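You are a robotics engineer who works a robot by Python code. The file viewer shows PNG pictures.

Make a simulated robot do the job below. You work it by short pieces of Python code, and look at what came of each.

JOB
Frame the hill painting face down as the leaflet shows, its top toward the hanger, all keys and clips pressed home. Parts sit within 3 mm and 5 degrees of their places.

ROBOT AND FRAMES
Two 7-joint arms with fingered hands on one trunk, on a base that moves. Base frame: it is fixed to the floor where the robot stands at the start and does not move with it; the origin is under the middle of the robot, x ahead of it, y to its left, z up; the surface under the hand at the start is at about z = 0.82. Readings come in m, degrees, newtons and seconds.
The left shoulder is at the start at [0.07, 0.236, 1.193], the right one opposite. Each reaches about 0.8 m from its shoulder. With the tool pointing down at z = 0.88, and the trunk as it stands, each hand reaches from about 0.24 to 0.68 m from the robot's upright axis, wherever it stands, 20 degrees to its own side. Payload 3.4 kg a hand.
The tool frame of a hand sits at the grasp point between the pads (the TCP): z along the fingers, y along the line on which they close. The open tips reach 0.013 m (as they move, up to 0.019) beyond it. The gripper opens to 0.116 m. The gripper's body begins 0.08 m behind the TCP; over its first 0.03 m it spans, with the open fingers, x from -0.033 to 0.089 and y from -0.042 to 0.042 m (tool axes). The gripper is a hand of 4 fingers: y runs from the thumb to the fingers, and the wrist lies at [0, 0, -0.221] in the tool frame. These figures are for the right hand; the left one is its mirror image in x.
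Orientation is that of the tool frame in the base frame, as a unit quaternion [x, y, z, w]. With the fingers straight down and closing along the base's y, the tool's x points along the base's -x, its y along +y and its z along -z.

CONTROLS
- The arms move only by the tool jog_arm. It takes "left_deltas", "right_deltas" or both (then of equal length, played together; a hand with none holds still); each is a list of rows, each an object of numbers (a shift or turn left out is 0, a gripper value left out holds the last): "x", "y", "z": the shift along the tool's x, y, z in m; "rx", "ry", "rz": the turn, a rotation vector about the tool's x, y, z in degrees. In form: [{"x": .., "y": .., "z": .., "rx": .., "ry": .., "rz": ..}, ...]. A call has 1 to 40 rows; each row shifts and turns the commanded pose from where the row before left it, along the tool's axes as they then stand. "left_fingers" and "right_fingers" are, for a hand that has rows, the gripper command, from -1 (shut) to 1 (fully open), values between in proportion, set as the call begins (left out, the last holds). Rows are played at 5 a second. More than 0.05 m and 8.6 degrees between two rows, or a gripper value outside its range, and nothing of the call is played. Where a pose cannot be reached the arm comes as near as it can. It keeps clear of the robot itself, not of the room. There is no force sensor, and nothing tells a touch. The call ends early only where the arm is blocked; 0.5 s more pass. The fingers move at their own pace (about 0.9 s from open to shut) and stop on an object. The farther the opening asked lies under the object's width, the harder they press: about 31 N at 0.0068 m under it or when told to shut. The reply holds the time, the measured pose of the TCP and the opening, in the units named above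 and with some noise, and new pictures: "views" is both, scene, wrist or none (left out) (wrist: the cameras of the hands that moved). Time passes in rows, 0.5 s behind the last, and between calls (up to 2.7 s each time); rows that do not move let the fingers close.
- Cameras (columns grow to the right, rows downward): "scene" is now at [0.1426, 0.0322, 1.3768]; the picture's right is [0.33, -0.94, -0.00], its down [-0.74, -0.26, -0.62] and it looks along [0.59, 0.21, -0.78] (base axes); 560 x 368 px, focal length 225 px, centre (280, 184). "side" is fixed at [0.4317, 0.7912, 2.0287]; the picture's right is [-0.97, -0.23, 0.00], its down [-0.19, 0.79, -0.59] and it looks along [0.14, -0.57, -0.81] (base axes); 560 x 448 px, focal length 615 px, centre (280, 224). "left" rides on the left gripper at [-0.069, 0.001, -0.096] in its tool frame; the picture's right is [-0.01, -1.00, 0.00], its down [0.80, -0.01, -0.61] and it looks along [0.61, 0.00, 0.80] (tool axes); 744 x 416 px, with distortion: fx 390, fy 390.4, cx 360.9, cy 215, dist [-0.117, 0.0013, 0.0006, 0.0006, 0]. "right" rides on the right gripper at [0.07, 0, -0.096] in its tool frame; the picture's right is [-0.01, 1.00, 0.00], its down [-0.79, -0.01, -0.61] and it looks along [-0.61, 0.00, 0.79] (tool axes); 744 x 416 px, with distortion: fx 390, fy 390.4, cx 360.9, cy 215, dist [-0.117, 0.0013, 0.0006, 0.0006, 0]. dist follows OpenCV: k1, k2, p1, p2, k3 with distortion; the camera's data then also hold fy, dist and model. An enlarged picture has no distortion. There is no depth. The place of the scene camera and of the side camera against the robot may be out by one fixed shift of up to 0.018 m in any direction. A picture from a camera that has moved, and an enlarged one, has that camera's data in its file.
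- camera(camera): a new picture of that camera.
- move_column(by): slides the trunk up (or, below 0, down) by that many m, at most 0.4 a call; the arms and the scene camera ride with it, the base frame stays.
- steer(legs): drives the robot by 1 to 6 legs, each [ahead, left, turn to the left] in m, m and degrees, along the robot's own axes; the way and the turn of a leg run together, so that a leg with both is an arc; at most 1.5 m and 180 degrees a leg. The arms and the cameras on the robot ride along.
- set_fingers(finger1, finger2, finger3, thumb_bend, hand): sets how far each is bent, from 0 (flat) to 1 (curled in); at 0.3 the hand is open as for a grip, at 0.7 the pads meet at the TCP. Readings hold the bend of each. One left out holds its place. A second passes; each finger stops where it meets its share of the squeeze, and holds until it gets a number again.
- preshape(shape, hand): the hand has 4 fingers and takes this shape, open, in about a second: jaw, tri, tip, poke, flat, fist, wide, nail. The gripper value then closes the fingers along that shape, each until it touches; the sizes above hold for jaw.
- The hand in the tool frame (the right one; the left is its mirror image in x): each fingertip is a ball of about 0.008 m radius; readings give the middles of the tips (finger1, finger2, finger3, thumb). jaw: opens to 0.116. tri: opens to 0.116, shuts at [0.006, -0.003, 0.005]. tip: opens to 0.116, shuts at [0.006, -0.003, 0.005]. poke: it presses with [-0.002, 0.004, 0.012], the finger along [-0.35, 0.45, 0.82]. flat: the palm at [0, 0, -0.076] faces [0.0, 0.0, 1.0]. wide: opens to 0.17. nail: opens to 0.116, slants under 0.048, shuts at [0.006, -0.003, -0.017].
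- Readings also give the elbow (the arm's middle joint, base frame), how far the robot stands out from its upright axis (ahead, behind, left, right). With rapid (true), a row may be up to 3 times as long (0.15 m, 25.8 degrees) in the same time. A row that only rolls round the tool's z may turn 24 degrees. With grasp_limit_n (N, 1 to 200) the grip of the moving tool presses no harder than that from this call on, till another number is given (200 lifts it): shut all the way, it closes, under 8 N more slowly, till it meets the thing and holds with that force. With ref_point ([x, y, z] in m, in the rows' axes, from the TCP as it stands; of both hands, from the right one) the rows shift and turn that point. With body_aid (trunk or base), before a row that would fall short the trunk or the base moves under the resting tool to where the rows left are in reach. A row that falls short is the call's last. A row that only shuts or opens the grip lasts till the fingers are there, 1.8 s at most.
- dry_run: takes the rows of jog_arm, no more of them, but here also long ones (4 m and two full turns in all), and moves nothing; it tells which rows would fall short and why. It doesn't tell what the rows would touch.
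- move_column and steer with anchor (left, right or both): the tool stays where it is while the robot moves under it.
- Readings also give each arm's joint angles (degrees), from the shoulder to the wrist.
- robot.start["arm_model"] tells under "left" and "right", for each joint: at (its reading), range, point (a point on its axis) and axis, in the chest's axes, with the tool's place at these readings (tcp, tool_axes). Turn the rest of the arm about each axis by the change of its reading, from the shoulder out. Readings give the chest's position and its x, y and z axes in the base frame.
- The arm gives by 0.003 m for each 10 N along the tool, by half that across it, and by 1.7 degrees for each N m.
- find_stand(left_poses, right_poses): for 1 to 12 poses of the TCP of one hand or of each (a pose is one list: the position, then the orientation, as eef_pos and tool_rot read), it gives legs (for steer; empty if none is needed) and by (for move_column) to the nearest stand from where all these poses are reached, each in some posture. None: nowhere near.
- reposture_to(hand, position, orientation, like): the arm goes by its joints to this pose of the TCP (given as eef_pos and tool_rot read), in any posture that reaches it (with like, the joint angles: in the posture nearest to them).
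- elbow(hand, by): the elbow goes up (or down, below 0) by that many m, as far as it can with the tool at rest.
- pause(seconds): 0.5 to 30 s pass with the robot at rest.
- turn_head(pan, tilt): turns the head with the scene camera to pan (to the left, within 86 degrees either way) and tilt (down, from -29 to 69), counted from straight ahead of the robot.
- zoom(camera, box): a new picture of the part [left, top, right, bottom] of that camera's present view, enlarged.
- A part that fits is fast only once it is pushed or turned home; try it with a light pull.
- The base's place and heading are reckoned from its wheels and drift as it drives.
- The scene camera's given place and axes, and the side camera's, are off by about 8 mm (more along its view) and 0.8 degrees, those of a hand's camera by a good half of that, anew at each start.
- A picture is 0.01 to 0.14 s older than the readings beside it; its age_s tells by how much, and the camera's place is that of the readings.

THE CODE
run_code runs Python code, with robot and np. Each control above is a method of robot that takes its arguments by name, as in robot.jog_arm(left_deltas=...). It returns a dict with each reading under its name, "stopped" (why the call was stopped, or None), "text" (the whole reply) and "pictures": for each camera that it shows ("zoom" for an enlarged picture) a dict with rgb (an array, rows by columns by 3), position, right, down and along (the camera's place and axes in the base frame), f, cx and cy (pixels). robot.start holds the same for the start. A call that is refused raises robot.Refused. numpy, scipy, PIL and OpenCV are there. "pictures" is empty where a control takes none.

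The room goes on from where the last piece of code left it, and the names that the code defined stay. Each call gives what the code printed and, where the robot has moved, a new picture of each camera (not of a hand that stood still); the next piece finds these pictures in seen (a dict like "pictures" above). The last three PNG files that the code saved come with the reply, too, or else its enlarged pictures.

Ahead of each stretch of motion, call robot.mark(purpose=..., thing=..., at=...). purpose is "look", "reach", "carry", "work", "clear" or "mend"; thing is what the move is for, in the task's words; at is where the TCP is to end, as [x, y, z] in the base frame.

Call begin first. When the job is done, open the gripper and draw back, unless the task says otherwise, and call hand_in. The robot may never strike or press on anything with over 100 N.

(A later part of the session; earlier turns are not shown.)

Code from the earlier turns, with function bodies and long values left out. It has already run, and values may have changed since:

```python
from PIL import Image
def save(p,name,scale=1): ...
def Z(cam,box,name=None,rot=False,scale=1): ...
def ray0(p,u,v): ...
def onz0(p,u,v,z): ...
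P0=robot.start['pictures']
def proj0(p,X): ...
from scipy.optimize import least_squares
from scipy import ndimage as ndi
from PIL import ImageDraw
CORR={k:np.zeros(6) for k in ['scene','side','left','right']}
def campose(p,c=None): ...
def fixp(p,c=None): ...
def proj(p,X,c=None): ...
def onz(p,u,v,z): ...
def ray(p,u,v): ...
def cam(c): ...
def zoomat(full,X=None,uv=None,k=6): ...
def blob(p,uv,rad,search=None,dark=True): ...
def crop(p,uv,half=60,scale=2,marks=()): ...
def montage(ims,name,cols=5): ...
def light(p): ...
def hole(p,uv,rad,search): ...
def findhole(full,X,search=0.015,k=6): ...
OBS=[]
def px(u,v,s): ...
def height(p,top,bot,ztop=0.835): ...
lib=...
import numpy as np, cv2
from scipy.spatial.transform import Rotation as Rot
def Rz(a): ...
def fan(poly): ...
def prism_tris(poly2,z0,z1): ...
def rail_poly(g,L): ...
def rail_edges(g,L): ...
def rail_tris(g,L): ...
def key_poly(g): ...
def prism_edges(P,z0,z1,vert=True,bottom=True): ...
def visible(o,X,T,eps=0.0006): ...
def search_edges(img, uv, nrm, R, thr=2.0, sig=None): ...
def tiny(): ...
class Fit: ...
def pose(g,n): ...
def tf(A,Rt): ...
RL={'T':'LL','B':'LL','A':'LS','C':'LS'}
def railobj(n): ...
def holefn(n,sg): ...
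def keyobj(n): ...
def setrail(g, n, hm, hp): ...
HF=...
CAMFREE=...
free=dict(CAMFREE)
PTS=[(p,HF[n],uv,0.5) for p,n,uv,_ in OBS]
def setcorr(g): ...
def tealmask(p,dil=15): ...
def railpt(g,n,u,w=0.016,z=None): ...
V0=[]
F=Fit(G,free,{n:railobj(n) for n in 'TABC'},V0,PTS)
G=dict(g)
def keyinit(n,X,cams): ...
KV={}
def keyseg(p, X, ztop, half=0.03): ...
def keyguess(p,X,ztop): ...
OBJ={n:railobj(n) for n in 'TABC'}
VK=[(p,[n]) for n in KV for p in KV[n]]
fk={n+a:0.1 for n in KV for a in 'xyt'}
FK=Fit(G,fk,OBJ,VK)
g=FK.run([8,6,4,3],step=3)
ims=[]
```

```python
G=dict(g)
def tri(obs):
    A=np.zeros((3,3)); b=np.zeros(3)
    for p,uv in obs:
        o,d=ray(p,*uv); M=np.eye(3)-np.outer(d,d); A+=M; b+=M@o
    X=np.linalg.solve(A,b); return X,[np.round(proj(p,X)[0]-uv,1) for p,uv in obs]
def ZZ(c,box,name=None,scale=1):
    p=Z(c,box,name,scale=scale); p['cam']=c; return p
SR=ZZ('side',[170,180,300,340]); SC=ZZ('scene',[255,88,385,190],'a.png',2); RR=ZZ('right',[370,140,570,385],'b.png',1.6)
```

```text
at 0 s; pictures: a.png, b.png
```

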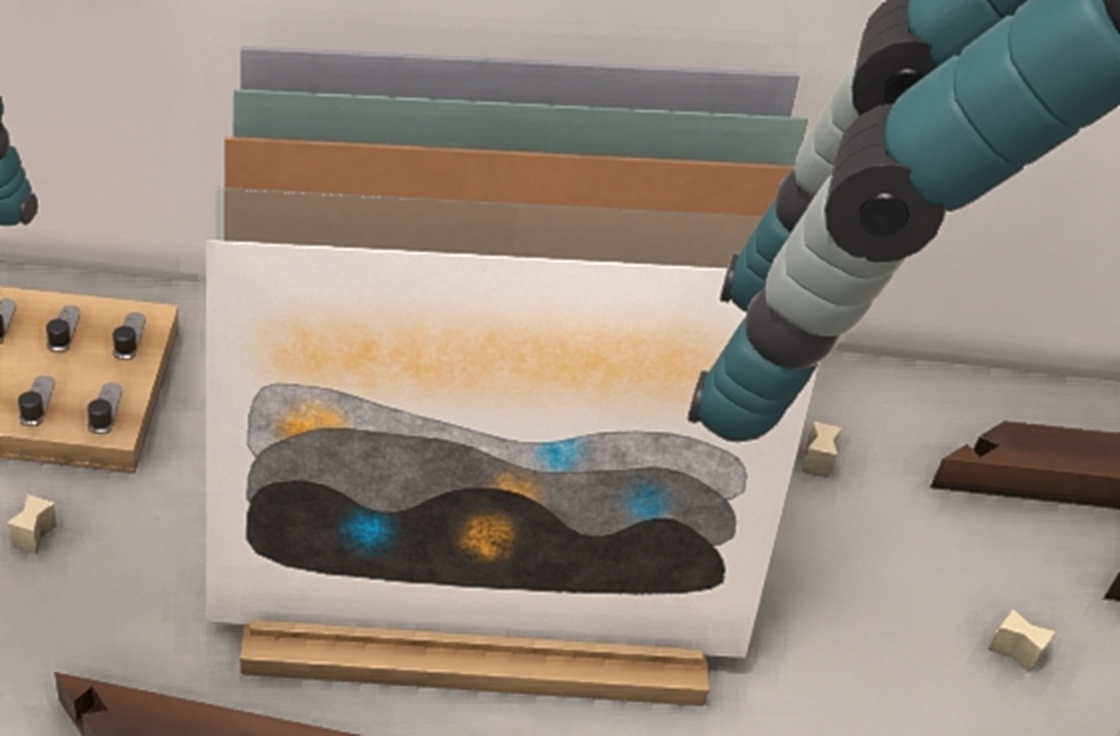

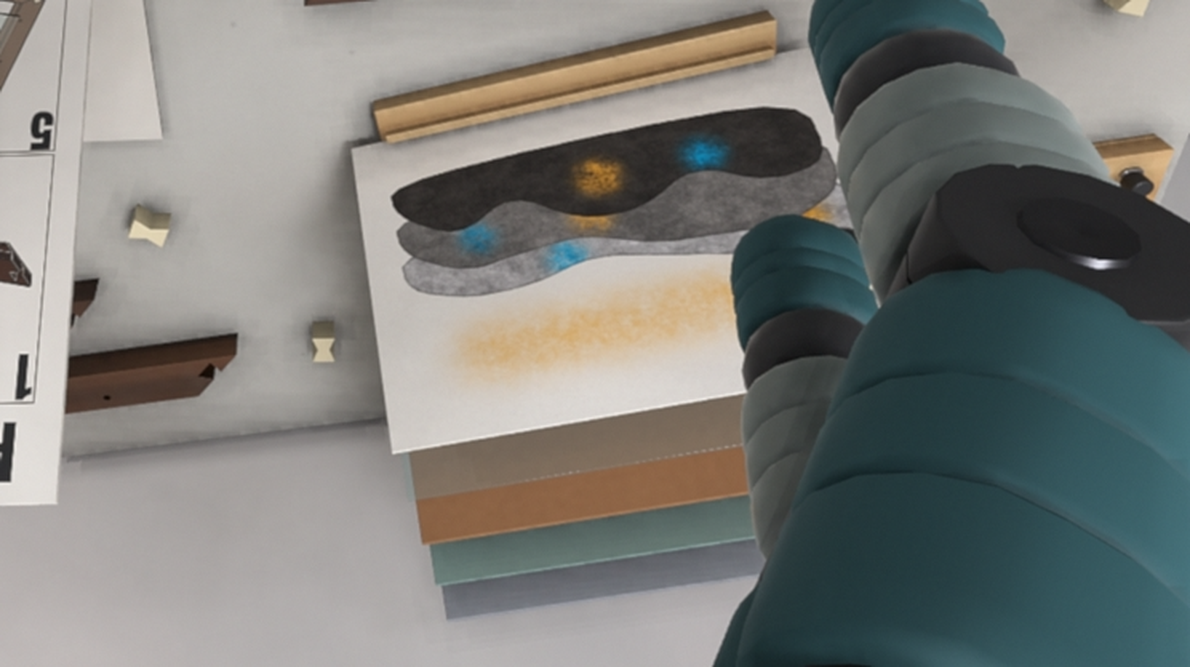

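```python
names=['P','Gl','Bk','M','Fi']
sideR=[(695,68),(607,69),(520,69),(428,70),(344,70)]; sideL=[(685,603),(586,603),(490,603),(388,603),(294,603)]
sceneL=[(207,241),(217,188),(225,139),(234,93),(241,51)]; rightR=[(392,453),(413,501),(422,543),(435,584),(446,617)]
TOP={}
for i,n in enumerate(names):
    a,ea=tri([(SR,px(*sideL[i],2)),(SC,px(*sceneL[i],2))]); b,eb=tri([(SR,px(*sideR[i],2)),(RR,px(*rightR[i],1.6))]); TOP[n]=(a,b)
    print(n,a,b,np.linalg.norm(a-b),np.degrees(np.arctan2(*(a-b)[1::-1])),ea,eb)
bl,e=tri([(SR,px(806,823,2)),(SC,px(207,621,2))]); print(bl,e, TOP['P'][0]-bl,np.linalg.norm(TOP['P'][0]-bl))
br,e=tri([(RR,px(353,146,1.6)),(SC,px(746,658,2))]); print(br,e, TOP['P'][1]-br,np.linalg.norm(TOP['P'][1]-br))
print('rack',onz(SC,*px(241,672,2),0.817),onz(SC,*px(707,704,2),0.817),onz(SR,*px(333,800,2),0.817),onz(SR,*px(857,798,2),0.817))
# leaflet
print('leaf TL',tri([(P0['scene'],(421,128)),(P0['right'],(270,330)),(P0['side'],(310,134))]))
print('leaf BL',tri([(P0['scene'],(375,246)),(P0['right'],(288,48)),(P0['side'],(366,219))]))
print('leaf TR',onz(P0['side'],343,15,1.10),onz(P0['side'],343,15,1.06))
SK=ZZ('side',[165,340,240,420],'a.png',2); CK=ZZ('scene',[215,120,275,160],'b.png',2)
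```

```text
P [0.6215 0.2212 0.9987] [ 0.68   -0.0076  0.9986] 0.23611128572738802 104.33153097972641 [array([-0.2, -0.4]), array([-0.3,  0.3])] [array([-0.1, -0.1]), array([ 0.1, -0.1])]
Gl [0.6545 0.2295 0.9987] [0.7119 0.0028 1.0001] 0.23382209906956278 104.20105771161681 [array([-0.2, -0.4]), array([-0.3,  0.3])] [array([0.1, 0.4]), array([-0.3,  0.4])]
Bk [0.6864 0.2378 0.9992] [0.745  0.0093 0.9987] 0.23592878493305383 104.39446535387242 [array([-0.2, -0.4]), array([-0.3,  0.2])] [array([-0.1, -0.2]), array([ 0.2, -0.2])]
M [0.7204 0.2461 0.9985] [0.7794 0.0178 0.9983] 0.2358007023471908 104.48640996792115 [array([-0. , -0.1]), array([-0.,  0.])] [array([-0.1, -0.4]), array([ 0.3, -0.4])]
Fi [0.7516 0.2542 0.9988] [0.8107 0.0255 0.9976] 0.2362830002831245 104.49481968985393 [array([0. , 0.1]), array([ 0., -0.])] [array([-0., -0.]), array([ 0., -0.])]
[0.5812 0.2105 0.829 ] [array([0.3, 0.5]), array([ 0.4, -0.3])] [0.0403 0.0107 0.1697] 0.17472279749793754
[ 0.6319 -0.0176  0.8363] [array([0., 0.]), array([0., 0.])] [0.048  0.01   0.1623] 0.16950897244023977
rack [0.5676 0.19   0.817 ] [ 0.6178 -0.0073  0.817 ] [0.764  0.2394 0.817 ] [0.5664 0.1891 0.817 ]
leaf TL (array([ 0.596 , -0.1208,  1.0831]), [array([ 0.3, -0.2]), array([ 0.3, -0.3]), array([-0. ,  0.2])])
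leaf BL (array([ 0.4453, -0.1259,  0.8213]), [array([0.3, 0.5]), array([0.7, 2.4]), array([0.6, 0.3])])
leaf TR [ 0.6015 -0.5232  1.1   ] [ 0.6087 -0.5798  1.06  ]
at 0 s; pictures: a.png, b.png
```

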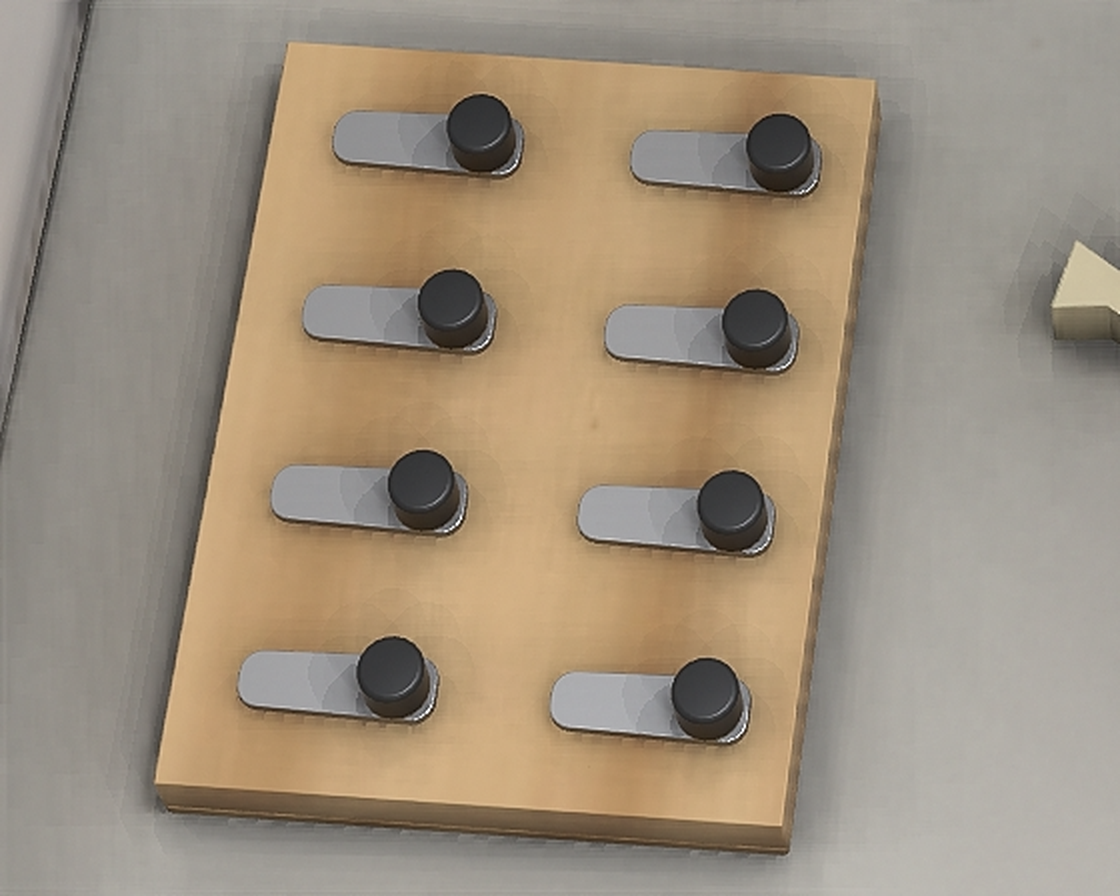

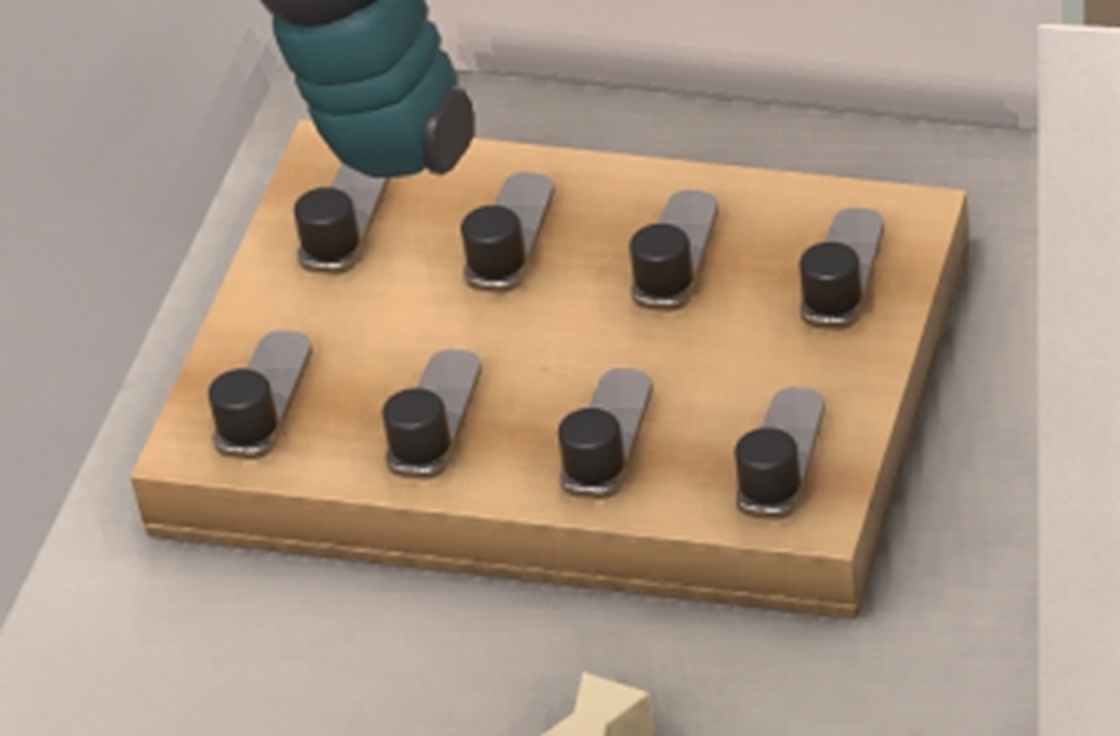

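```python
LC=ZZ('left',[280,200,600,416],'a.png',1.5); SB=ZZ('side',[420,130,560,448],'b.png',1.5)
```

```text
at 0 s; pictures: a.png, b.png
```

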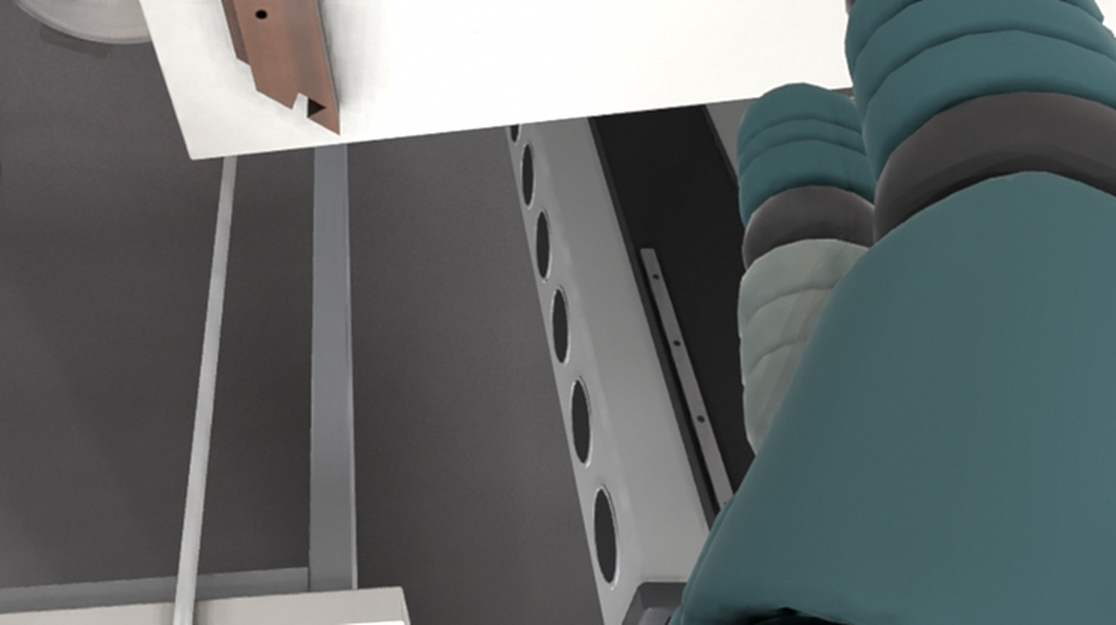

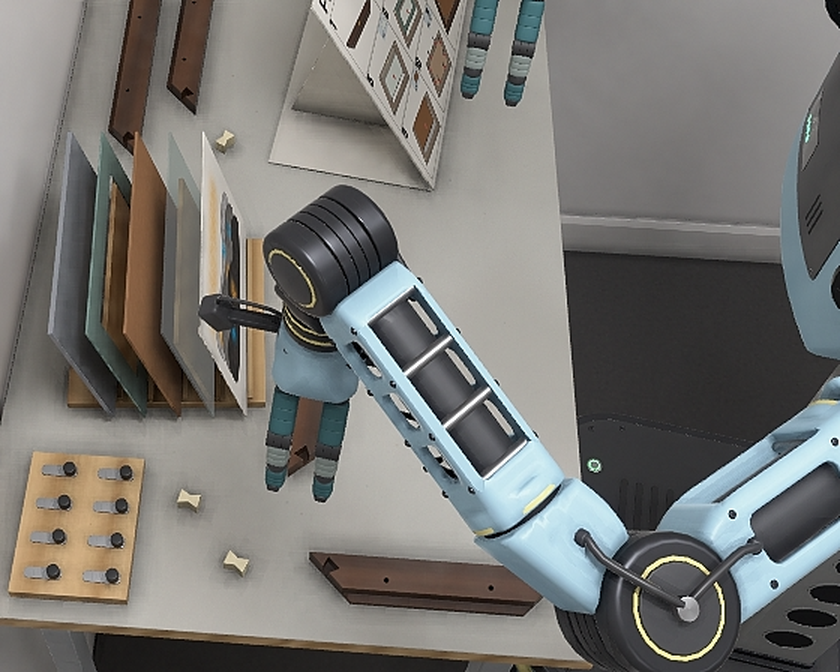

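```python
def vline(obs):
    A=[];b=[]
    for p,uv in obs:
        o,d=ray(p,*uv); n=np.array([-d[1],d[0]]); n/=np.linalg.norm(n); A.append(n); b.append(n@o[:2])
    return np.linalg.lstsq(np.array(A),np.array(b),rcond=None)[0]
xy=vline([(LC,px(606,536,1.5)),(LC,px(560,326,1.5)),(SB,px(790,640,1.5)),(SB,px(805,610,1.5))]); print('column holes',xy)
def ony(p,u,v,y): o,d=ray(p,u,v); return o+d*(y-o[1])/d[1]
print('col front edge',ony(LC,*px(632,590,1.5),xy[1]),ony(LC,*px(530,125,1.5),xy[1]),'chest bottom?',ony(LC,*px(640,585,1.5),xy[1]))
sc=P0['scene']
for z in(0.2,0.3): print('base',onz(sc,228,368,z),onz(sc,240,340,z),onz(sc,262,333,z),onz(sc,318,352,z),onz(sc,328,366,z))
print('legs',onz(sc,238,312,0),onz(sc,412,342,0),onz(sc,420,345,0))
print('bin',onz(sc,150,340,0.35),onz(sc,205,340,0.0))
print('chest front',ony(SB,*px(780,250,1.5),0.0),ony(SB,*px(805,350,1.5),0.1))
print('table',[onz(P0['side'],*q,0.817) for q in[(146,421),(215,75)]],onz(P0['left'],310,258,0.817),onz(sc,559,340,0.817))
print('wall right',onz(P0['side'],480,252,0))
AM=robot.start['arm_model']
def rotm(a,t):
    K=np.array([[0,-a[2],a[1]],[a[2],0,-a[0]],[-a[1],a[0],0]]); return np.eye(3)+np.sin(t)*K+(1-np.cos(t))*K@K
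ARM={h:dict(at=np.array(m['at']),rng=np.array(m['range']),pt=np.array(m['point']),ax=np.array(m['axis'])/np.linalg.norm(m['axis'],axis=1)[:,None],tcp=np.array(m['tcp']),R=np.array(m['tool_axes']).T) for h,m in AM.items()}
def fk(h,q,full=False):
    m=ARM[h]; Rr=np.eye(3); t=np.zeros(3); pts=[]; axs=[]
    for i in range(7):
        pts.append(Rr@m['pt'][i]+t); axs.append(Rr@m['ax'][i]); Q=rotm(m['ax'][i],np.radians(q[i]-m['at'][i])); t=t+Rr@(m['pt'][i]-Q@m['pt'][i]); Rr=Rr@Q
    return (Rr@m['tcp']+t,Rr@m['R'],np.array(pts),np.array(axs)) if full else (Rr@m['tcp']+t,Rr@m['R'])
for h in ARM:
    p,Rm,pts,ax=fk(h,[0,0,0,0,0,0,0],True); print(h,p,'\n',Rm,'\n',np.c_[pts,ax])
tiny()
```

```text
column holes [-0.109   0.1088]
col front edge [-0.0772  0.1088  0.8871] [-0.0696  0.1088  0.4778] chest bottom? [-0.0594  0.1088  0.8922]
base [0.0603 0.2188 0.2   ] [0.1606 0.2134 0.2   ] [0.215  0.1338 0.2   ] [ 0.2302 -0.1121  0.2   ] [ 0.199  -0.1608  0.2   ]
base [0.0674 0.2027 0.3   ] [0.1592 0.1978 0.3   ] [0.2089 0.1249 0.3   ] [ 0.2228 -0.1     0.3   ] [ 0.1943 -0.1445  0.3   ]
legs [0.2723 0.3083 0.    ] [ 0.439 -0.572  0.   ] [ 0.4391 -0.6094  0.    ]
bin [0.048  0.5073 0.35  ] [0.1058 0.4104 0.    ]
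chest front [0.1102 0.     0.9989] [0.0842 0.1    0.9898]
table [array([0.7876, 0.4667, 0.817 ]), array([ 0.9659, -0.5454,  0.817 ])] [0.2156 0.3685 0.817 ] [ 0.3654 -0.4971  0.817 ]
wall right [-0.0068 -0.6992  0.    ]
left [ 0.0688  0.2356 -0.7979] 
 [[ 0.0001  1.      0.0031]
 [ 1.     -0.0001  0.0007]
 [ 0.0007  0.0031 -1.    ]] 
 [[ 0.0664  0.1681  0.0004  0.     -1.     -0.0009]
 [ 0.0664  0.235   0.0005  1.     -0.      0.003 ]
 [ 0.0667  0.235  -0.0816 -0.003  -0.0009  1.    ]
 [ 0.0959  0.2352 -0.273   0.     -1.     -0.0009]
 [ 0.0676  0.2353 -0.3702 -0.0032 -0.0008  1.    ]
 [ 0.0682  0.2354 -0.5765 -0.     -1.     -0.0007]
 [ 0.0683  0.2354 -0.6315 -0.0031 -0.0007  1.    ]]
right [ 0.0689 -0.2363 -0.7984] 
 [[ 0.0001  1.      0.0031]
 [ 1.     -0.0001  0.0009]
 [ 0.0009  0.0031 -1.    ]] 
 [[ 0.0664 -0.1703  0.0001  0.     -1.     -0.0009]
 [ 0.0665 -0.2372  0.     -1.      0.     -0.003 ]
 [ 0.0667 -0.2371 -0.0821  0.003   0.0009 -1.    ]
 [ 0.0959 -0.2368 -0.2734 -0.     -1.     -0.0009]
 [ 0.0675 -0.2368 -0.3706  0.0031  0.0009 -1.    ]
 [ 0.0682 -0.2366 -0.577  -0.0001 -1.     -0.001 ]
 [ 0.0684 -0.2365 -0.632   0.0031  0.0009 -1.    ]]
at 0 s; pictures: t.png
```

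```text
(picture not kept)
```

```python
sk=[(480,123),(451,298),(421,479),(391,666),(779,142),(755,319),(731,500),(705,688)]
ck=[(830,258),(661,241),(492,222),(325,203),(766,446),(590,425),(415,406),(240,386)]
CL=[]
for a,b in zip(sk,ck):
    X,e=tri([(SK,px(*a,2)),(CK,px(*b,2))]); CL.append(X); print(X,e)
print('block',tri([(SK,px(878,80,2)),(CK,px(852,561,2))])[0],tri([(SK,px(784,827,2)),(CK,px(133,478,2))])[0],tri([(SK,px(289,43,2)),(CK,px(966,190,2))])[0])
print('tongue',tri([(SK,px(630,160,2)),(CK,px(799,388,2))])[0], 'knob dia',np.linalg.norm(onz(SK,*px(747,143,2),CL[4][2])-onz(SK,*px(811,146,2),CL[4][2])))
def Rdown(yaw):  # tool down; yaw = direction of tool +y minus 90 deg (0 = start pose)
    return Rz(np.radians(yaw))@np.array([[-1,0,0],[0,1,0],[0,0,-1.]])
def pq(p,Rm): return [*map(float,p),*map(float,Rot.from_matrix(Rm).as_quat())]
r=robot.find_stand(right_poses=[pq([0.83,-0.233,0.84],Rdown(100)),pq([0.315,0.09,0.84],Rdown(95))]); print(r)
r=robot.find_stand(left_poses=[pq([0.72,0.42,0.85],Rdown(10)),pq([0.31,0.15,0.85],Rdown(5))]); print(r)
r=robot.dry_run(left_deltas=[dict(x=0.13,y=0.03,z=0.2,rz=80),dict(z=0.05),dict(x=0.2)]); print(r); tiny()
```

```text
[0.7343 0.3124 0.8445] [array([-0.6, -1.2]), array([-1. ,  0.7])]
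[0.7284 0.3461 0.8442] [array([-0.6, -1. ]), array([-0.8,  0.6])]
[0.7225 0.3801 0.8444] [array([-0.5, -0.9]), array([-0.7,  0.5])]
[0.7164 0.4139 0.8447] [array([-0.6, -1. ]), array([-0.8,  0.6])]
[0.6794 0.3027 0.8445] [array([-0.4, -0.7]), array([-0.6,  0.5])]
[0.6736 0.3366 0.8445] [array([-0.7, -1.1]), array([-1. ,  0.8])]
[0.6675 0.3704 0.8445] [array([-0.6, -1. ]), array([-0.9,  0.7])]
[0.6616 0.4044 0.8446] [array([-0.5, -0.8]), array([-0.7,  0.5])]
block [0.6677 0.2812 0.832 ] [0.6432 0.4205 0.8318] [0.7773 0.3008 0.8323]
tongue [0.7074 0.3086 0.8342] knob dia 0.011844237167117251
{'stopped': None, 'text': 'legs: [[0.3, 0.0, 0.0], [0.0, 0.0, 15.0]]\nby: 0.1', 'legs': [[0.3, 0.0, 0.0], [0.0, 0.0, 15.0]], 'by': 0.1, 'pictures': {}}
{'stopped': None, 'text': 'legs: [[0.225, 0.0, 0.0], [0.0, 0.0, -15.0]]\nby: 0.1', 'legs': [[0.225, 0.0, 0.0], [0.0, 0.0, -15.0]], 'by': 0.1, 'pictures': {}}
{'stopped': None, 'text': 'every row is in reach\nleft fingertips at the last pose, as now bent (base frame): [[0.399, 0.524, 0.831], [0.393, 0.562, 0.831], [0.263, 0.539, 0.831], [0.269, 0.501, 0.831]]', 'every row is in reach': '', 'left fingertips at the last pose, as now bent (base frame)': [[0.399, 0.524, 0.831], [0.393, 0.562, 0.831], [0.263, 0.539, 0.831], [0.269, 0.501, 0.831]], 'pictures': {}}
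at 0 s; pictures: scene, side, t.png
```

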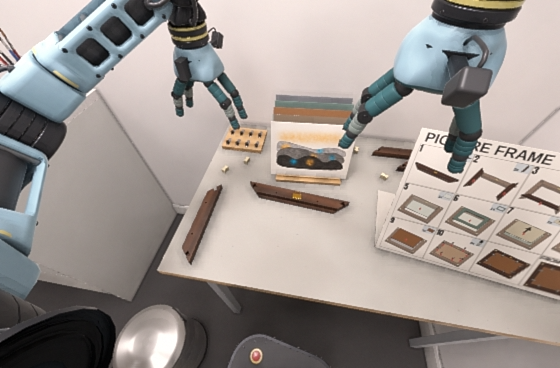

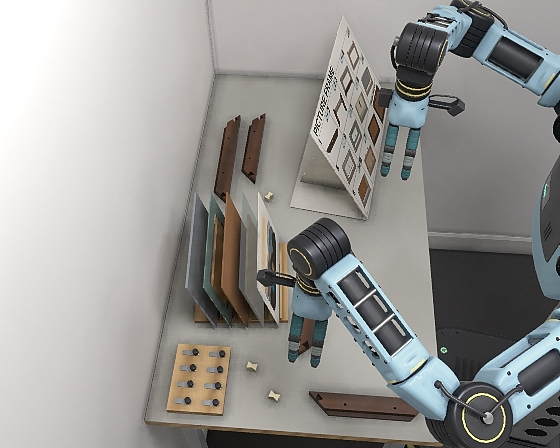

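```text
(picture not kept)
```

```python
ST=dict(robot.start)
def hp(h,r=None):
    r=r or ST; return np.array(r[h+'_eef_pos']),Rot.from_quat(r[h+'_tool_rot']).as_matrix()
def tips(h,r=None):
    r=r or ST; p,Rm=hp(h,r); return p+np.array(r[h+'_fingertips'])@Rm.T
def drawballs(z,Xs,rad=0.008,scale=1):
    im=Image.fromarray(z['rgb']); im=im.resize((int(im.width*scale),int(im.height*scale)),Image.LANCZOS); d=ImageDraw.Draw(im); o,_=campose(z)
    for X in Xs:
        a=(X-o)/np.linalg.norm(X-o); e1=np.cross(a,[0.3,0.5,0.8]); e1/=np.linalg.norm(e1); e2=np.cross(a,e1); t=np.linspace(0,2*np.pi,90)[:,None]
        for u,v in proj(z,X+rad*(np.cos(t)*e1+np.sin(t)*e2)): d.point([(u+.5)*scale,(v+.5)*scale],fill=(255,255,0))
    return im
ims=[]
for c,h in [('scene','left'),('side','left'),('scene','right'),('side','right')]:
    T=tips(h); z=zoomat(P0[c],T.mean(0) if c=='side' else T[:2].mean(0) if h=='right' else T[2:].mean(0)); ims.append(drawballs(z,T))
for c,i in [('left',0),('right',0)]:
    T=tips(c); z=zoomat(P0[c],T[1],k=4); ims.append(drawballs(z,T,scale=0.75))
montage(ims,'a.png',3)
```

```text
at 0 s; pictures: a.png
```

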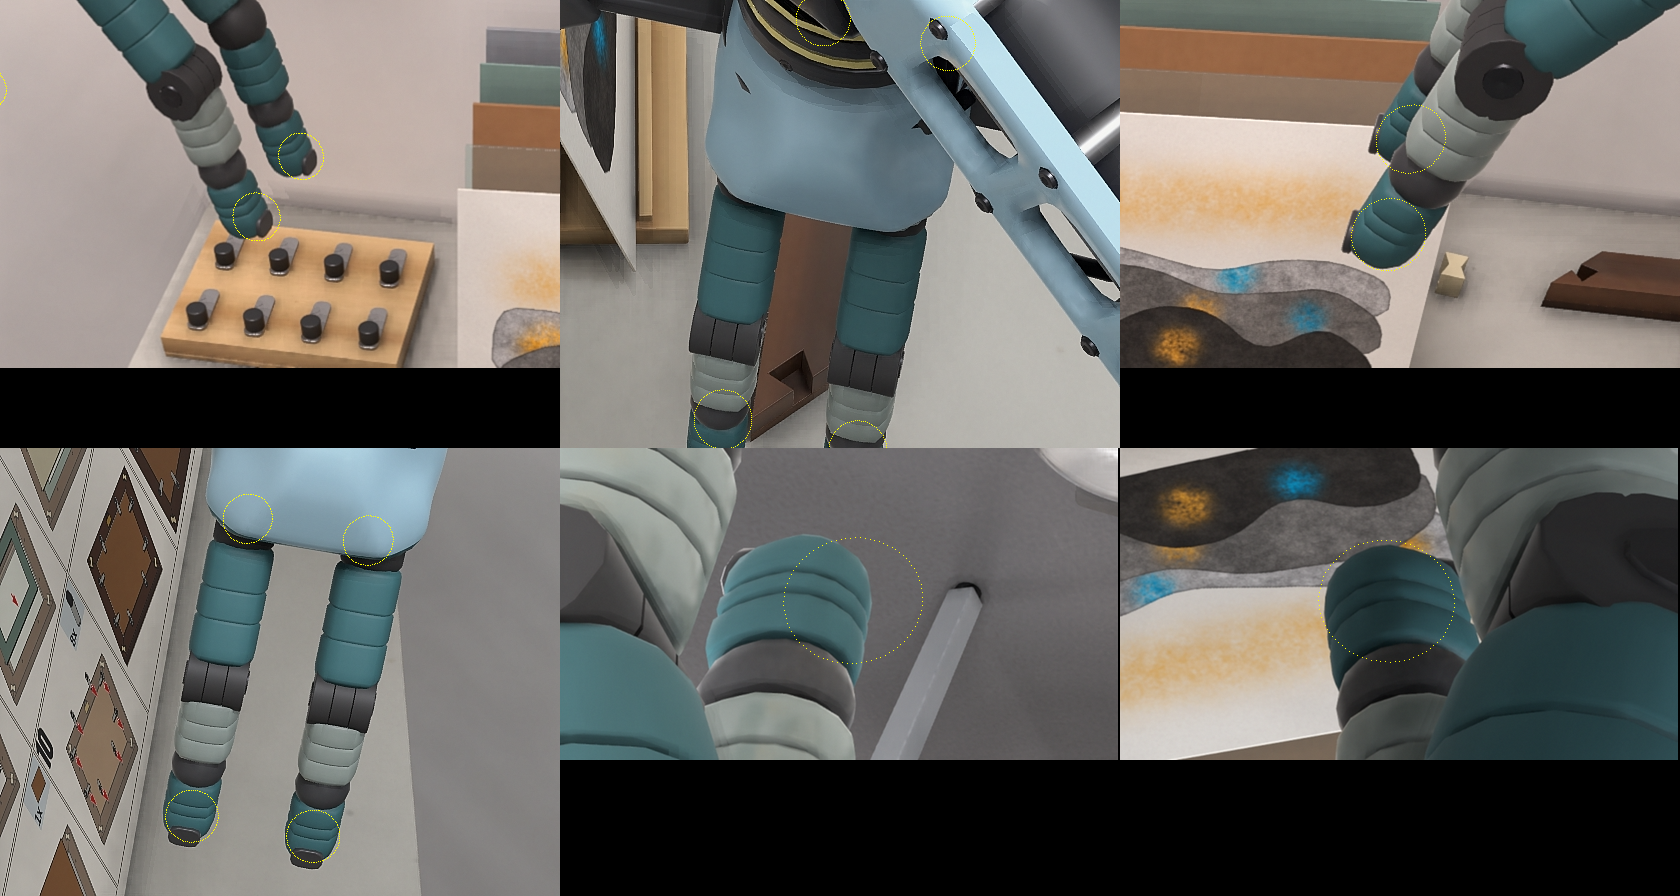

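```python
ims=[]; T=tips('left')
ims.append(drawballs(zoomat(P0['side'],T[:2].mean(0)),T)); ims.append(drawballs(zoomat(P0['scene'],T[:2].mean(0)),T))
ims.append(drawballs(P0['left'],T)); ims.append(drawballs(P0['right'],tips('right')))
montage(ims,'a.png',2); print(T, hp('left'))
```

```text
[[0.5152 0.371  1.0816]
 [0.4771 0.3708 1.0813]
 [0.4781 0.2386 1.0816]
 [0.5157 0.2392 1.0812]] (array([0.4969, 0.305 , 1.0864]), array([[-1.   , -0.   , -0.002],
       [ 0.   ,  1.   , -0.002],
       [ 0.002, -0.002, -1.   ]]))
at 0 s; pictures: a.png
```

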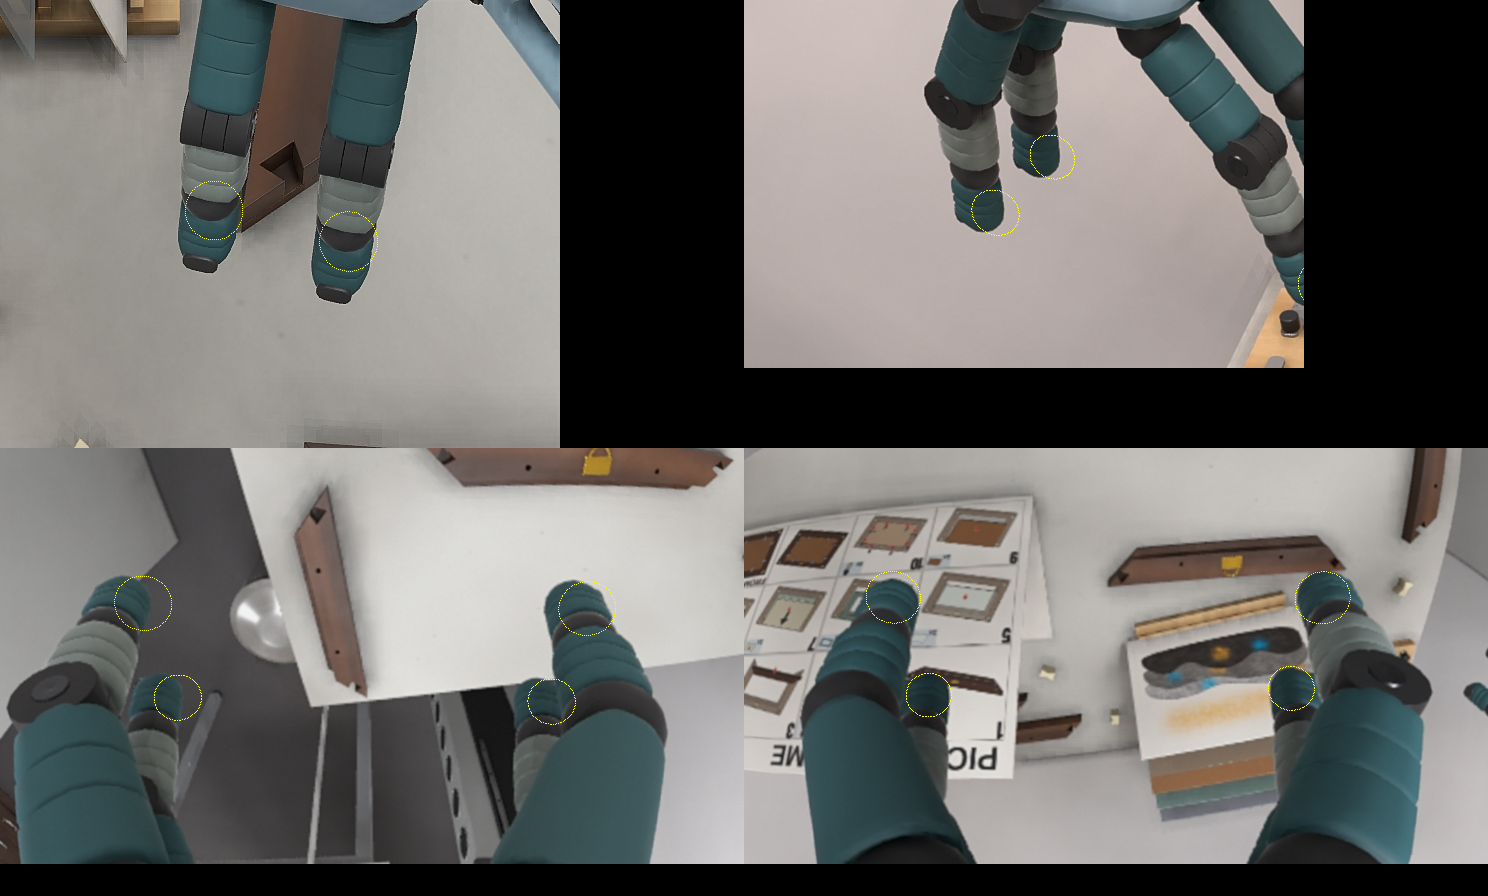

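```python
lib=r'''
from scipy.spatial.transform import Slerp
CMD={h:hp(h) for h in('left','right')}; LOG=[]; PID=[0]
def ang(A,B): return np.degrees(Rot.from_matrix(A.T@B).magnitude())
def slerp(A,B,t): return A@Rot.from_rotvec(Rot.from_matrix(A.T@B).as_rotvec()*t).as_matrix()
def dense(start,wps,blend=0.04):
    W=[start]+[(np.array(w[0],float),w[1]) for w in wps]; B=[0]+[(w[2] if len(w)>2 else blend) for w in wps]; out=[]
    ln=[np.linalg.norm(W[i+1][0]-W[i][0])+0.0015*ang(W[i][1],W[i+1][1])+1e-9 for i in range(len(W)-1)]
    lp=lambda a,b,t:(a[0]+(b[0]-a[0])*t,slerp(a[1],b[1],t))
    for i in range(len(W)-1):
        t0=min(B[i]/ln[i],0.5) if i else 0; t1=1-min(B[i+1]/ln[i],0.5) if i<len(W)-2 else 1
        out+=[lp(W[i],W[i+1],t) for t in np.linspace(t0,t1,24)]
        if i<len(W)-2:
            a=lp(W[i],W[i+1],t1); c=lp(W[i+1],W[i+2],min(B[i+1]/ln[i+1],0.5))
            out+=[lp(lp(a,W[i+1],t),lp(W[i+1],c,t),t) for t in np.linspace(0,1,14)[1:-1]]
    return out
def timed(D,v=0.04,w=8.2,acc=2.5,n=None):
    ds=np.array([max(np.linalg.norm(D[i+1][0]-D[i][0])/v,ang(D[i][1],D[i+1][1])/w)+1e-9 for i in range(len(D)-1)]); s=np.r_[0,np.cumsum(ds)]; S=s[-1]
    N=int(np.ceil(S+acc if S>acc else max(2*np.sqrt(S*acc)-0.3,1))); N=max(N,n or 0); ta=min(acc,N/2); vv=S/(N-ta); out=[]
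    for t in range(1,N+1):
        x=vv*t*t/(2*ta) if t<ta else S-vv*(N-t)**2/(2*ta) if t>N-ta else vv*(t-ta/2)
        i=min(max(np.searchsorted(s,x)-1,0),len(D)-2); f=np.clip((x-s[i])/ds[i],0,1); out.append((D[i][0]+(D[i+1][0]-D[i][0])*f,slerp(D[i][1],D[i+1][1],f)))
    return out
def torows(start,P):
    rows=[]; p,Rm=start
    for q,Q in P:
        d=Rm.T@(q-p); r=np.degrees(Rot.from_matrix(Rm.T@Q).as_rotvec()); rows.append(dict(zip(('x','y','z','rx','ry','rz'),[round(float(a),6) for a in (*d,*r)]))); p,Rm=q,Q
    return rows
def plan(h,wps,v=0.04,w=8.2,blend=0.04,acc=2.5,n=None,start=None): return timed(dense(start or CMD[h],wps,blend),v,w,acc,n)
def upd(r):
    global ST
    ST={**ST,**{k:v for k,v in r.items() if k!='pictures'}}; PID[0]+=1; LOG.append({k:v for k,v in r.items() if k not in('pictures','text')})
    if r.get('stopped'): print('STOPPED:',r['stopped'],'|',r['text'][:600])
    return r
def resync(hs=('left','right')):
    for h in hs: CMD[h]=hp(h)
def err(h):
    p,Rm=hp(h); return (p-CMD[h][0])*1000,np.degrees(Rot.from_matrix(Rm@CMD[h][1].T).as_rotvec())
def show(h):
    e=err(h); print(h,'t',ST['time_s'],'p',hp(h)[0],'err mm',e[0].round(1),'deg',e[1].round(2),'gap',ST[h+'_finger_gap'],'q',ST[h+'_joint angles'],'elb',ST[h+'_elbow'],'chest',ST['chest position'])
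def gv(gap): return float(np.clip(2*gap/0.116-1,-1,1))
def play(P,grip=None,quiet=False,**kw):
    """P: {hand:[poses]}"""
    N=max(len(x) for x in P.values()); P={h:x+[x[-1]]*(N-len(x)) for h,x in P.items()}
    for k in range(0,N,40):
        a={h+'_deltas':torows(CMD[h],x[k:k+40]) for h,x in P.items()}
        if k==0:
            for h,g_ in (grip or {}).items(): a[h+'_fingers']=g_
        r=upd(robot.jog_arm(**a,**kw))
        for h,x in P.items(): CMD[h]=x[k:k+40][-1]
        if r.get('stopped'): resync(P.keys()); break
    if not quiet:
        for h in P: show(h)
    return r
def go(h,wps,gap=None,grip=None,v=0.04,w=8.2,blend=0.04,acc=2.5,n=None,**kw):
    g_=gv(gap) if gap is not None else grip
    return play({h:plan(h,wps,v,w,blend,acc,n)},None if g_ is None else {h:g_},**kw)
def grip(h,gap=None,**kw): return play({h:[CMD[h]]},{h:-1. if gap is None else gv(gap)},**kw)
def dry(P,starts=None):
    N=max(len(x) for x in P.values()); P={h:x+[x[-1]]*(N-len(x)) for h,x in P.items()}; k=int(np.ceil(N/40)); idx=sorted(set(list(range(k-1,N,k))+[N-1]))[-40:]
    t=robot.dry_run(**{h+'_deltas':torows(CMD[h],[x[i] for i in idx]) for h,x in P.items()})['text']
    return ' | '.join(l for l in t.split('\n') if 'fingertips at' not in l)
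def mark(purpose,thing,at): robot.mark(purpose=purpose,thing=thing,at=[round(float(a),4) for a in at])
def look(c):
    p=cam(c); p['pid']=f'{c}{PID[0]}' if c!='side' else None
    if c in('left','right'): p['tcp'],p['Rt']=hp(c)
    return p
def zm(full,X=None,uv=None,k=6,mask=True):
    z=zoomat(full,X,uv,k)
    for a in('pid','tcp','Rt'):
        if a in full: z[a]=full[a]
    if mask: z['mask']=tealmask(z,10)
    return z
UP=np.array([0,0,1.])
'''
open('lib2.py','w').write(lib); exec(lib)
for z,_ in V0+VK: z['pid']=None if z['cam']=='side' else z['cam']+'0'
for o in OBS: o[0]['pid']=None if o[0]['cam']=='side' else o[0]['cam']+'0'
gA=railpt(G,'A',0,0.016,0.0205); yA=np.degrees(G['At'])
P=plan('left',[(gA+[0.02,0,0.12],Rdown(yA)),(gA+[0,0,0.06],Rdown(yA))]); print(len(P),dry({'left':P}))
mark('reach','left short rail',gA)
r=play({'left':P},{'left':gv(0.054)}); print(r['text'])
```

```text
9 every row is in reach
left t 2.8 p [0.3639 0.3316 0.8966] err mm [-1.6  0.2 -0.6] deg [ 0.24 -0.09 -0.02] gap 0.0532 q [61.5, 84.9, -75.6, 125.8, -100.7, 80.2, -38.7] elb [0.1196, 0.5058, 1.1742] chest [0.0021, 0.0019, 1.194]
time_s: 2.8
left_eef_pos: [0.3639, 0.3316, 0.8966]
left_tool_rot: [-0.085, 0.996, 0.002, 0.001]
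left_finger_gap: 0.0532
left_shape: jaw
left_bend: [0.52, 0.52, 0.52, 0.52]
left_fingertips: [[-0.0186, 0.0355, 0.0051], [0.0183, 0.0353, 0.0047], [0.0194, -0.035, 0.0057], [-0.0191, -0.0348, 0.005]]
left_joint angles: [61.5, 84.9, -75.6, 125.8, -100.7, 80.2, -38.7]
left_elbow: [0.1196, 0.5058, 1.1742]
right_eef_pos: [0.408, -0.0439, 1.1751]
right_tool_rot: [0.001, 1.0, 0.0, -0.001]
right_finger_gap: 0.1157
right_shape: jaw
right_bend: [0.3, 0.3, 0.3, 0.3]
right_fingertips: [[0.0186, 0.0663, 0.0044], [-0.0187, 0.0667, 0.005], [-0.0199, -0.0659, 0.0048], [0.0198, -0.0665, 0.0058]]
right_joint angles: [102.4, 20.3, -67.8, 93.8, 104.7, -115.1, -11.0]
right_elbow: [0.3272, -0.3072, 1.261]
left joints allow a turn about the tool's z of: [130.0, -210.0]
trunk travel left (down, up): [-0.7, 0.24]
robot x, y, heading: [-0.0046, 0.0006, 0.0]
stands out: [0.46, 0.263, 0.573, 0.374]
chest position: [0.0021, 0.0019, 1.194]
chest axes: [[1.0, 0.0, -0.0023], [0.0, 1.0, -0.0012], [0.0023, 0.0012, 1.0]]
head pan, tilt: [19.3, 51.2]
at 3 s; pictures: scene, left, side
```

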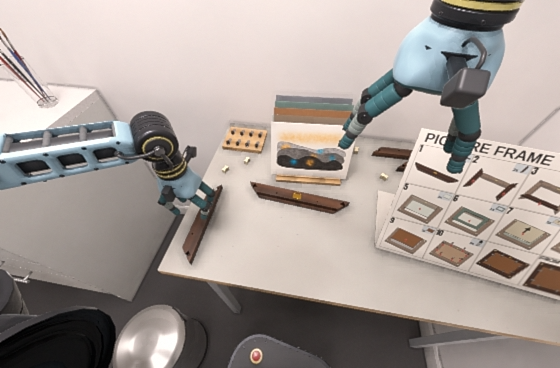

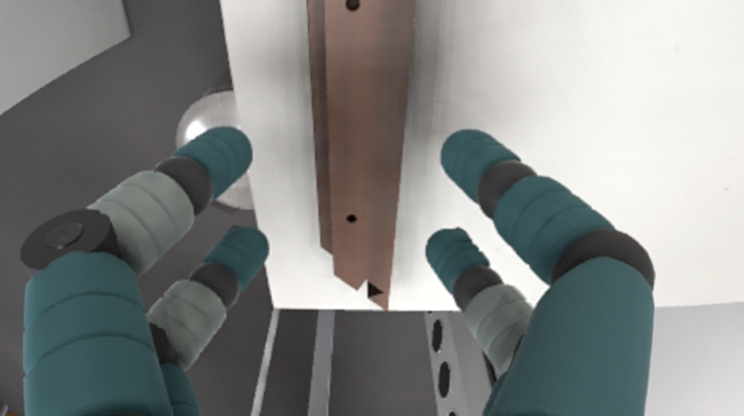

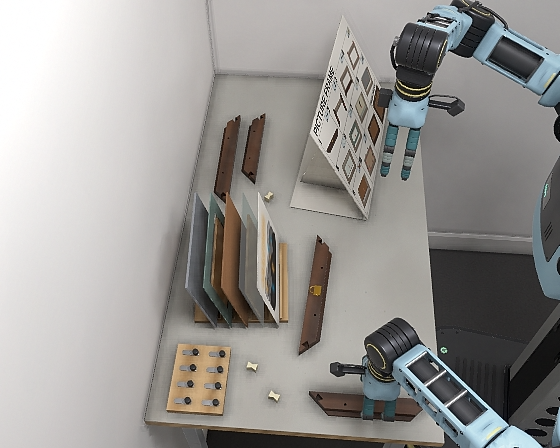

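```python
def ballfit(z,X,dirn,rad=0.0078,span=70,show=None):
    """circle through the silhouette of a tip; dirn = world direction in which the finger points. returns centre pixel, angular radius"""
    o,Rm=campose(z); im=cv2.GaussianBlur(z['rgb'].astype(np.float32),(0,0),1.0); tl=(im[...,1]+im[...,2])/2-im[...,0]; tl=tl/(im.mean(2)+25)
    a=(X-o)/np.linalg.norm(X-o); al=rad/np.linalg.norm(X-o)
    for it,sr in enumerate((0.9,0.5,0.25,0.15)):
        e1=dirn-a*(dirn@a); e1/=np.linalg.norm(e1); e2=np.cross(a,e1); D=[]
        for t in np.radians(np.linspace(-span,span,41)):
            rr=al*(1+np.linspace(-sr,sr,61)); d=a[None]+rr[:,None]*(np.cos(t)*e1+np.sin(t)*e2)[None]; uv=proj(z,o+d).astype(np.float32)
            s=cv2.remap(tl,uv[:,:1],uv[:,1:],cv2.INTER_LINEAR)[:,0]; gr=ndi.gaussian_filter1d(s,1.5,order=1); i=np.argmin(gr)
            if 1<i<59 and s[max(i-8,0)]-s[min(i+8,60)]>0.08: D.append(d[i]/np.linalg.norm(d[i]))
        D=np.array(D)
        if len(D)<8: return None
        f=lambda x:np.r_[(np.arccos(np.clip(D@((a+x[0]*e1+x[1]*e2)/np.linalg.norm(a+x[0]*e1+x[1]*e2)),-1,1))-x[2])/al*50,(x[2]/(rad/np.linalg.norm(X-o))-1)*10]
        x=least_squares(f,[0,0,al],loss='soft_l1',x_scale=al).x; a=a+x[0]*e1+x[1]*e2; a/=np.linalg.norm(a); al=x[2]
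    return proj(z,o+a)[0],al*np.linalg.norm(X-o),proj(z,o+D)
L1=look('left'); S1=look('scene'); D1=look('side')
V1=[(zm(L1,railpt(G,'A',u),k=4),['A']) for u in(-0.1,-0.05,0.03)]+[(zm(D1,railpt(G,'T',u)),['T']) for u in(-0.08,0.08)]
for full,n in[(L1,'A1'),(L1,'A2'),(D1,'T1'),(D1,'T2')]:
    z,b=findhole(full,HF[n](G),0.008); z['pid']=full['pid']; z['tcp']=full.get('tcp',z['position']); print(n,b,proj(z,HF[n](G))[0]-b[0])
    if n!='A1': OBS.append((light(z),n,b[0],0))
BALL=[]; ims=[]; p_,R_=hp('left'); nom=np.array([[-0.019,0.035,0.005],[0.019,0.035,0.005],[0.019,-0.035,0.005],[-0.019,-0.035,0.005]])
for i in range(4):
    X=p_+R_@(nom[i]+[0,0.004,0]); z=zm(L1,X,k=4); b=ballfit(z,X,R_@np.array([0,-np.sign(nom[i][1]),1.0]))
    o,d=ray(z,*b[0]); ot,dt=R_.T@(o-p_),R_.T@d; print(i,'r',b[1],'at z=.005:',ot+dt*(0.005-ot[2])/dt[2]); BALL.append((light(z),nom[i],b[0])); ims.append(crop(z,b[0],150,1,list(b[2][::3])+[b[0]]))
montage(ims,'a.png',4)
```

```text
A1 (array([383.4558,  35.8207]), np.float64(41.23440496763295), np.float64(0.35317490046303424)) [ -9.909  -29.4794]
A2 (array([378.4943, 240.8015]), np.float64(26.91066530908486), np.float64(2.3002382499150724)) [ -6.3114 -31.1301]
T1 (array([279.4589, 224.0057]), np.float64(6.655150592790723), np.float64(2.354523232294555)) [0.153  0.1953]
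T2 (array([278.9968, 225.5793]), np.float64(6.065379105721992), np.float64(1.917483911751385)) [0.2469 0.4583]
0 r 0.007800468783982632 at z=.005: [-0.0171  0.0407  0.005 ]
1 r 0.007852997710409692 at z=.005: [0.0207 0.0407 0.005 ]
2 r 0.007791950300861199 at z=.005: [ 0.0203 -0.0297  0.005 ]
3 r 0.007866681340307985 at z=.005: [-0.0172 -0.0298  0.005 ]
at 3 s; pictures: a.png
```

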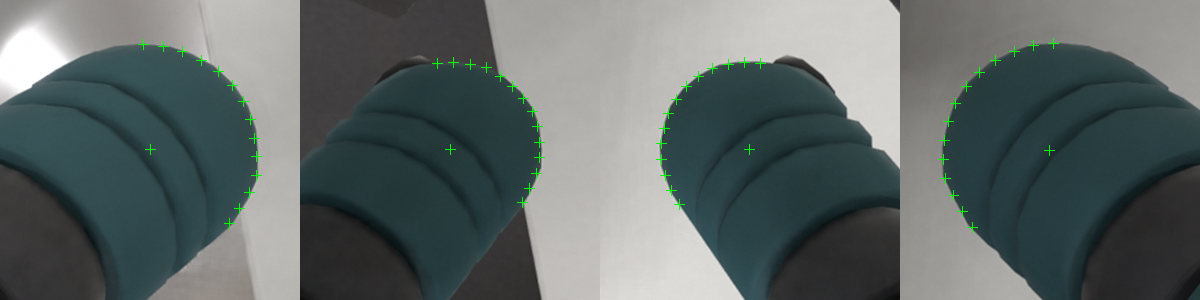

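```python
# fingertip observations: hand-camera ones are in the tool frame (free of pose noise)
TIPOBS=[]
def addtip(z,Xt,uv,h,r,sg=2.0):
    p_,R_=hp(h,r); q=light(z)
    if z['cam']==h: q['pid']=None
    TIPOBS.append((q,(lambda X:lambda g:X)(p_+R_@Xt),uv,sg))
for z,nm,uv in BALL: addtip(z,nm,uv,'left',ST,3.0)
nomo=np.array([[0.019,0.066,0.005],[-0.019,0.066,0.005],[-0.019,-0.066,0.005],[0.019,-0.066,0.005]])
ims=[]; R1=look('right'); p_,R_=hp('right')
for i in range(4):
    X=p_+R_@nomo[i]; z=zm(R1,X,k=4); b=ballfit(z,X,R_@np.array([0,-0.35*np.sign(nomo[i][1]),1.0]),span=60)
    o,d=ray(z,*b[0]); ot,dt=R_.T@(o-p_),R_.T@d; print(i,'r',b[1],'at z=.005:',ot+dt*(0.005-ot[2])/dt[2]); ims.append(crop(z,b[0],150,1,list(b[2][::3])+[b[0]])); addtip(z,nomo[i],b[0],'right',ST,4.0)
montage(ims,'a.png',4)
def noisefree(pics,g):
    f={}
    for p in pics:
        k=p.get('pid')
        if k is not None:
            for i in range(6): g.setdefault(f'n{k}_{i}',0.); f[f'n{k}_{i}']=np.radians(0.1) if i<3 else 0.0004
    return f
for z,_ in V0+VK:
    if z['cam'] in('left','right'): z['tcp']=np.array(robot.start[z['cam']+'_eef_pos'])
for o in OBS:
    if o[0]['cam'] in('left','right') and 'tcp' not in o[0]: o[0]['tcp']=np.array(robot.start[o[0]['cam']+'_eef_pos'])
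DIM={k:0.002 for k in 'LL LS W Wl H hl s a b c e dLL dLS ka kb kc kH'.split()}
def bundle(views,pts,extra_free,Rs,g):
    g=dict(g); fr={**CAMFREE,**extra_free,**noisefree([v[0] for v in views]+[p[0] for p in pts],g)}
    F=Fit(g,fr,OBJ,views,pts,prior={k:0. for k in fr if k in CAMFREE or (k[0]=='n' and '_' in k)}); F.run(Rs); return F
PTS=[(p,HF[n],uv,0.5 if p['cam'] in('scene','side') else 1.0) for p,n,uv,_ in OBS]+TIPOBS
ef={**{n+a:0.05 for n in ['T','A','B','C'] for a in 'xyt'},'zt':0.005,'dLL':0.003,'dLS':0.003}
F=bundle([],PTS,ef,[0],G); g=F.g; print({k:round(g[k],4) for k in F.free if k[0]!='n'}); print([tuple(x[1]) for x in F.res(F.x,True)][-11:])
```

```text
0 r 0.00810350353264094 at z=.005: [0.0185 0.0677 0.005 ]
1 r 0.007830593538326873 at z=.005: [-0.0195  0.0677  0.005 ]
2 r 0.007785042110177026 at z=.005: [-0.0204 -0.0662  0.005 ]
3 r 0.008056101913952798 at z=.005: [ 0.0173 -0.0671  0.005 ]
{'scene0': -0.0037, 'scene1': 0.007, 'scene2': 0.0019, 'scene3': 0.0043, 'scene4': 0.0011, 'scene5': 0.0072, 'side0': -0.0013, 'side1': -0.005, 'side2': -0.0018, 'side3': 0.0011, 'side4': -0.0055, 'side5': 0.0151, 'left0': -0.0124, 'left1': -0.0009, 'left2': -0.0052, 'left3': 0.005, 'left4': -0.0056, 'left5': -0.0005, 'right0': -0.0028, 'right1': -0.0033, 'right2': 0.0111, 'right3': -0.0002, 'right4': -0.0024, 'right5': -0.003, 'Tx': 0.5389, 'Ty': 0.1048, 'Tt': 1.6483, 'Ax': 0.3705, 'Ay': 0.3098, 'At': 0.1658, 'Bx': 0.809, 'By': -0.237, 'Bt': -1.398, 'Cx': 0.7529, 'Cy': -0.2887, 'Ct': -1.427, 'zt': 0.8207, 'dLL': 0.1202, 'dLS': 0.0963}
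[(np.float64(-0.08), np.float64(-0.15)), (np.float64(-0.07), np.float64(0.03)), (np.float64(0.19), np.float64(0.24)), (np.float64(-0.11), np.float64(-1.01)), (np.float64(2.06), np.float64(2.59)), (np.float64(0.68), np.float64(1.94)), (np.float64(-1.09), np.float64(-3.63)), (np.float64(0.62), np.float64(-0.59)), (np.float64(-0.12), np.float64(4.52)), (np.float64(-1.09), np.float64(1.63)), (np.float64(1.91), np.float64(-6.36))]
at 3 s; pictures: a.png
```

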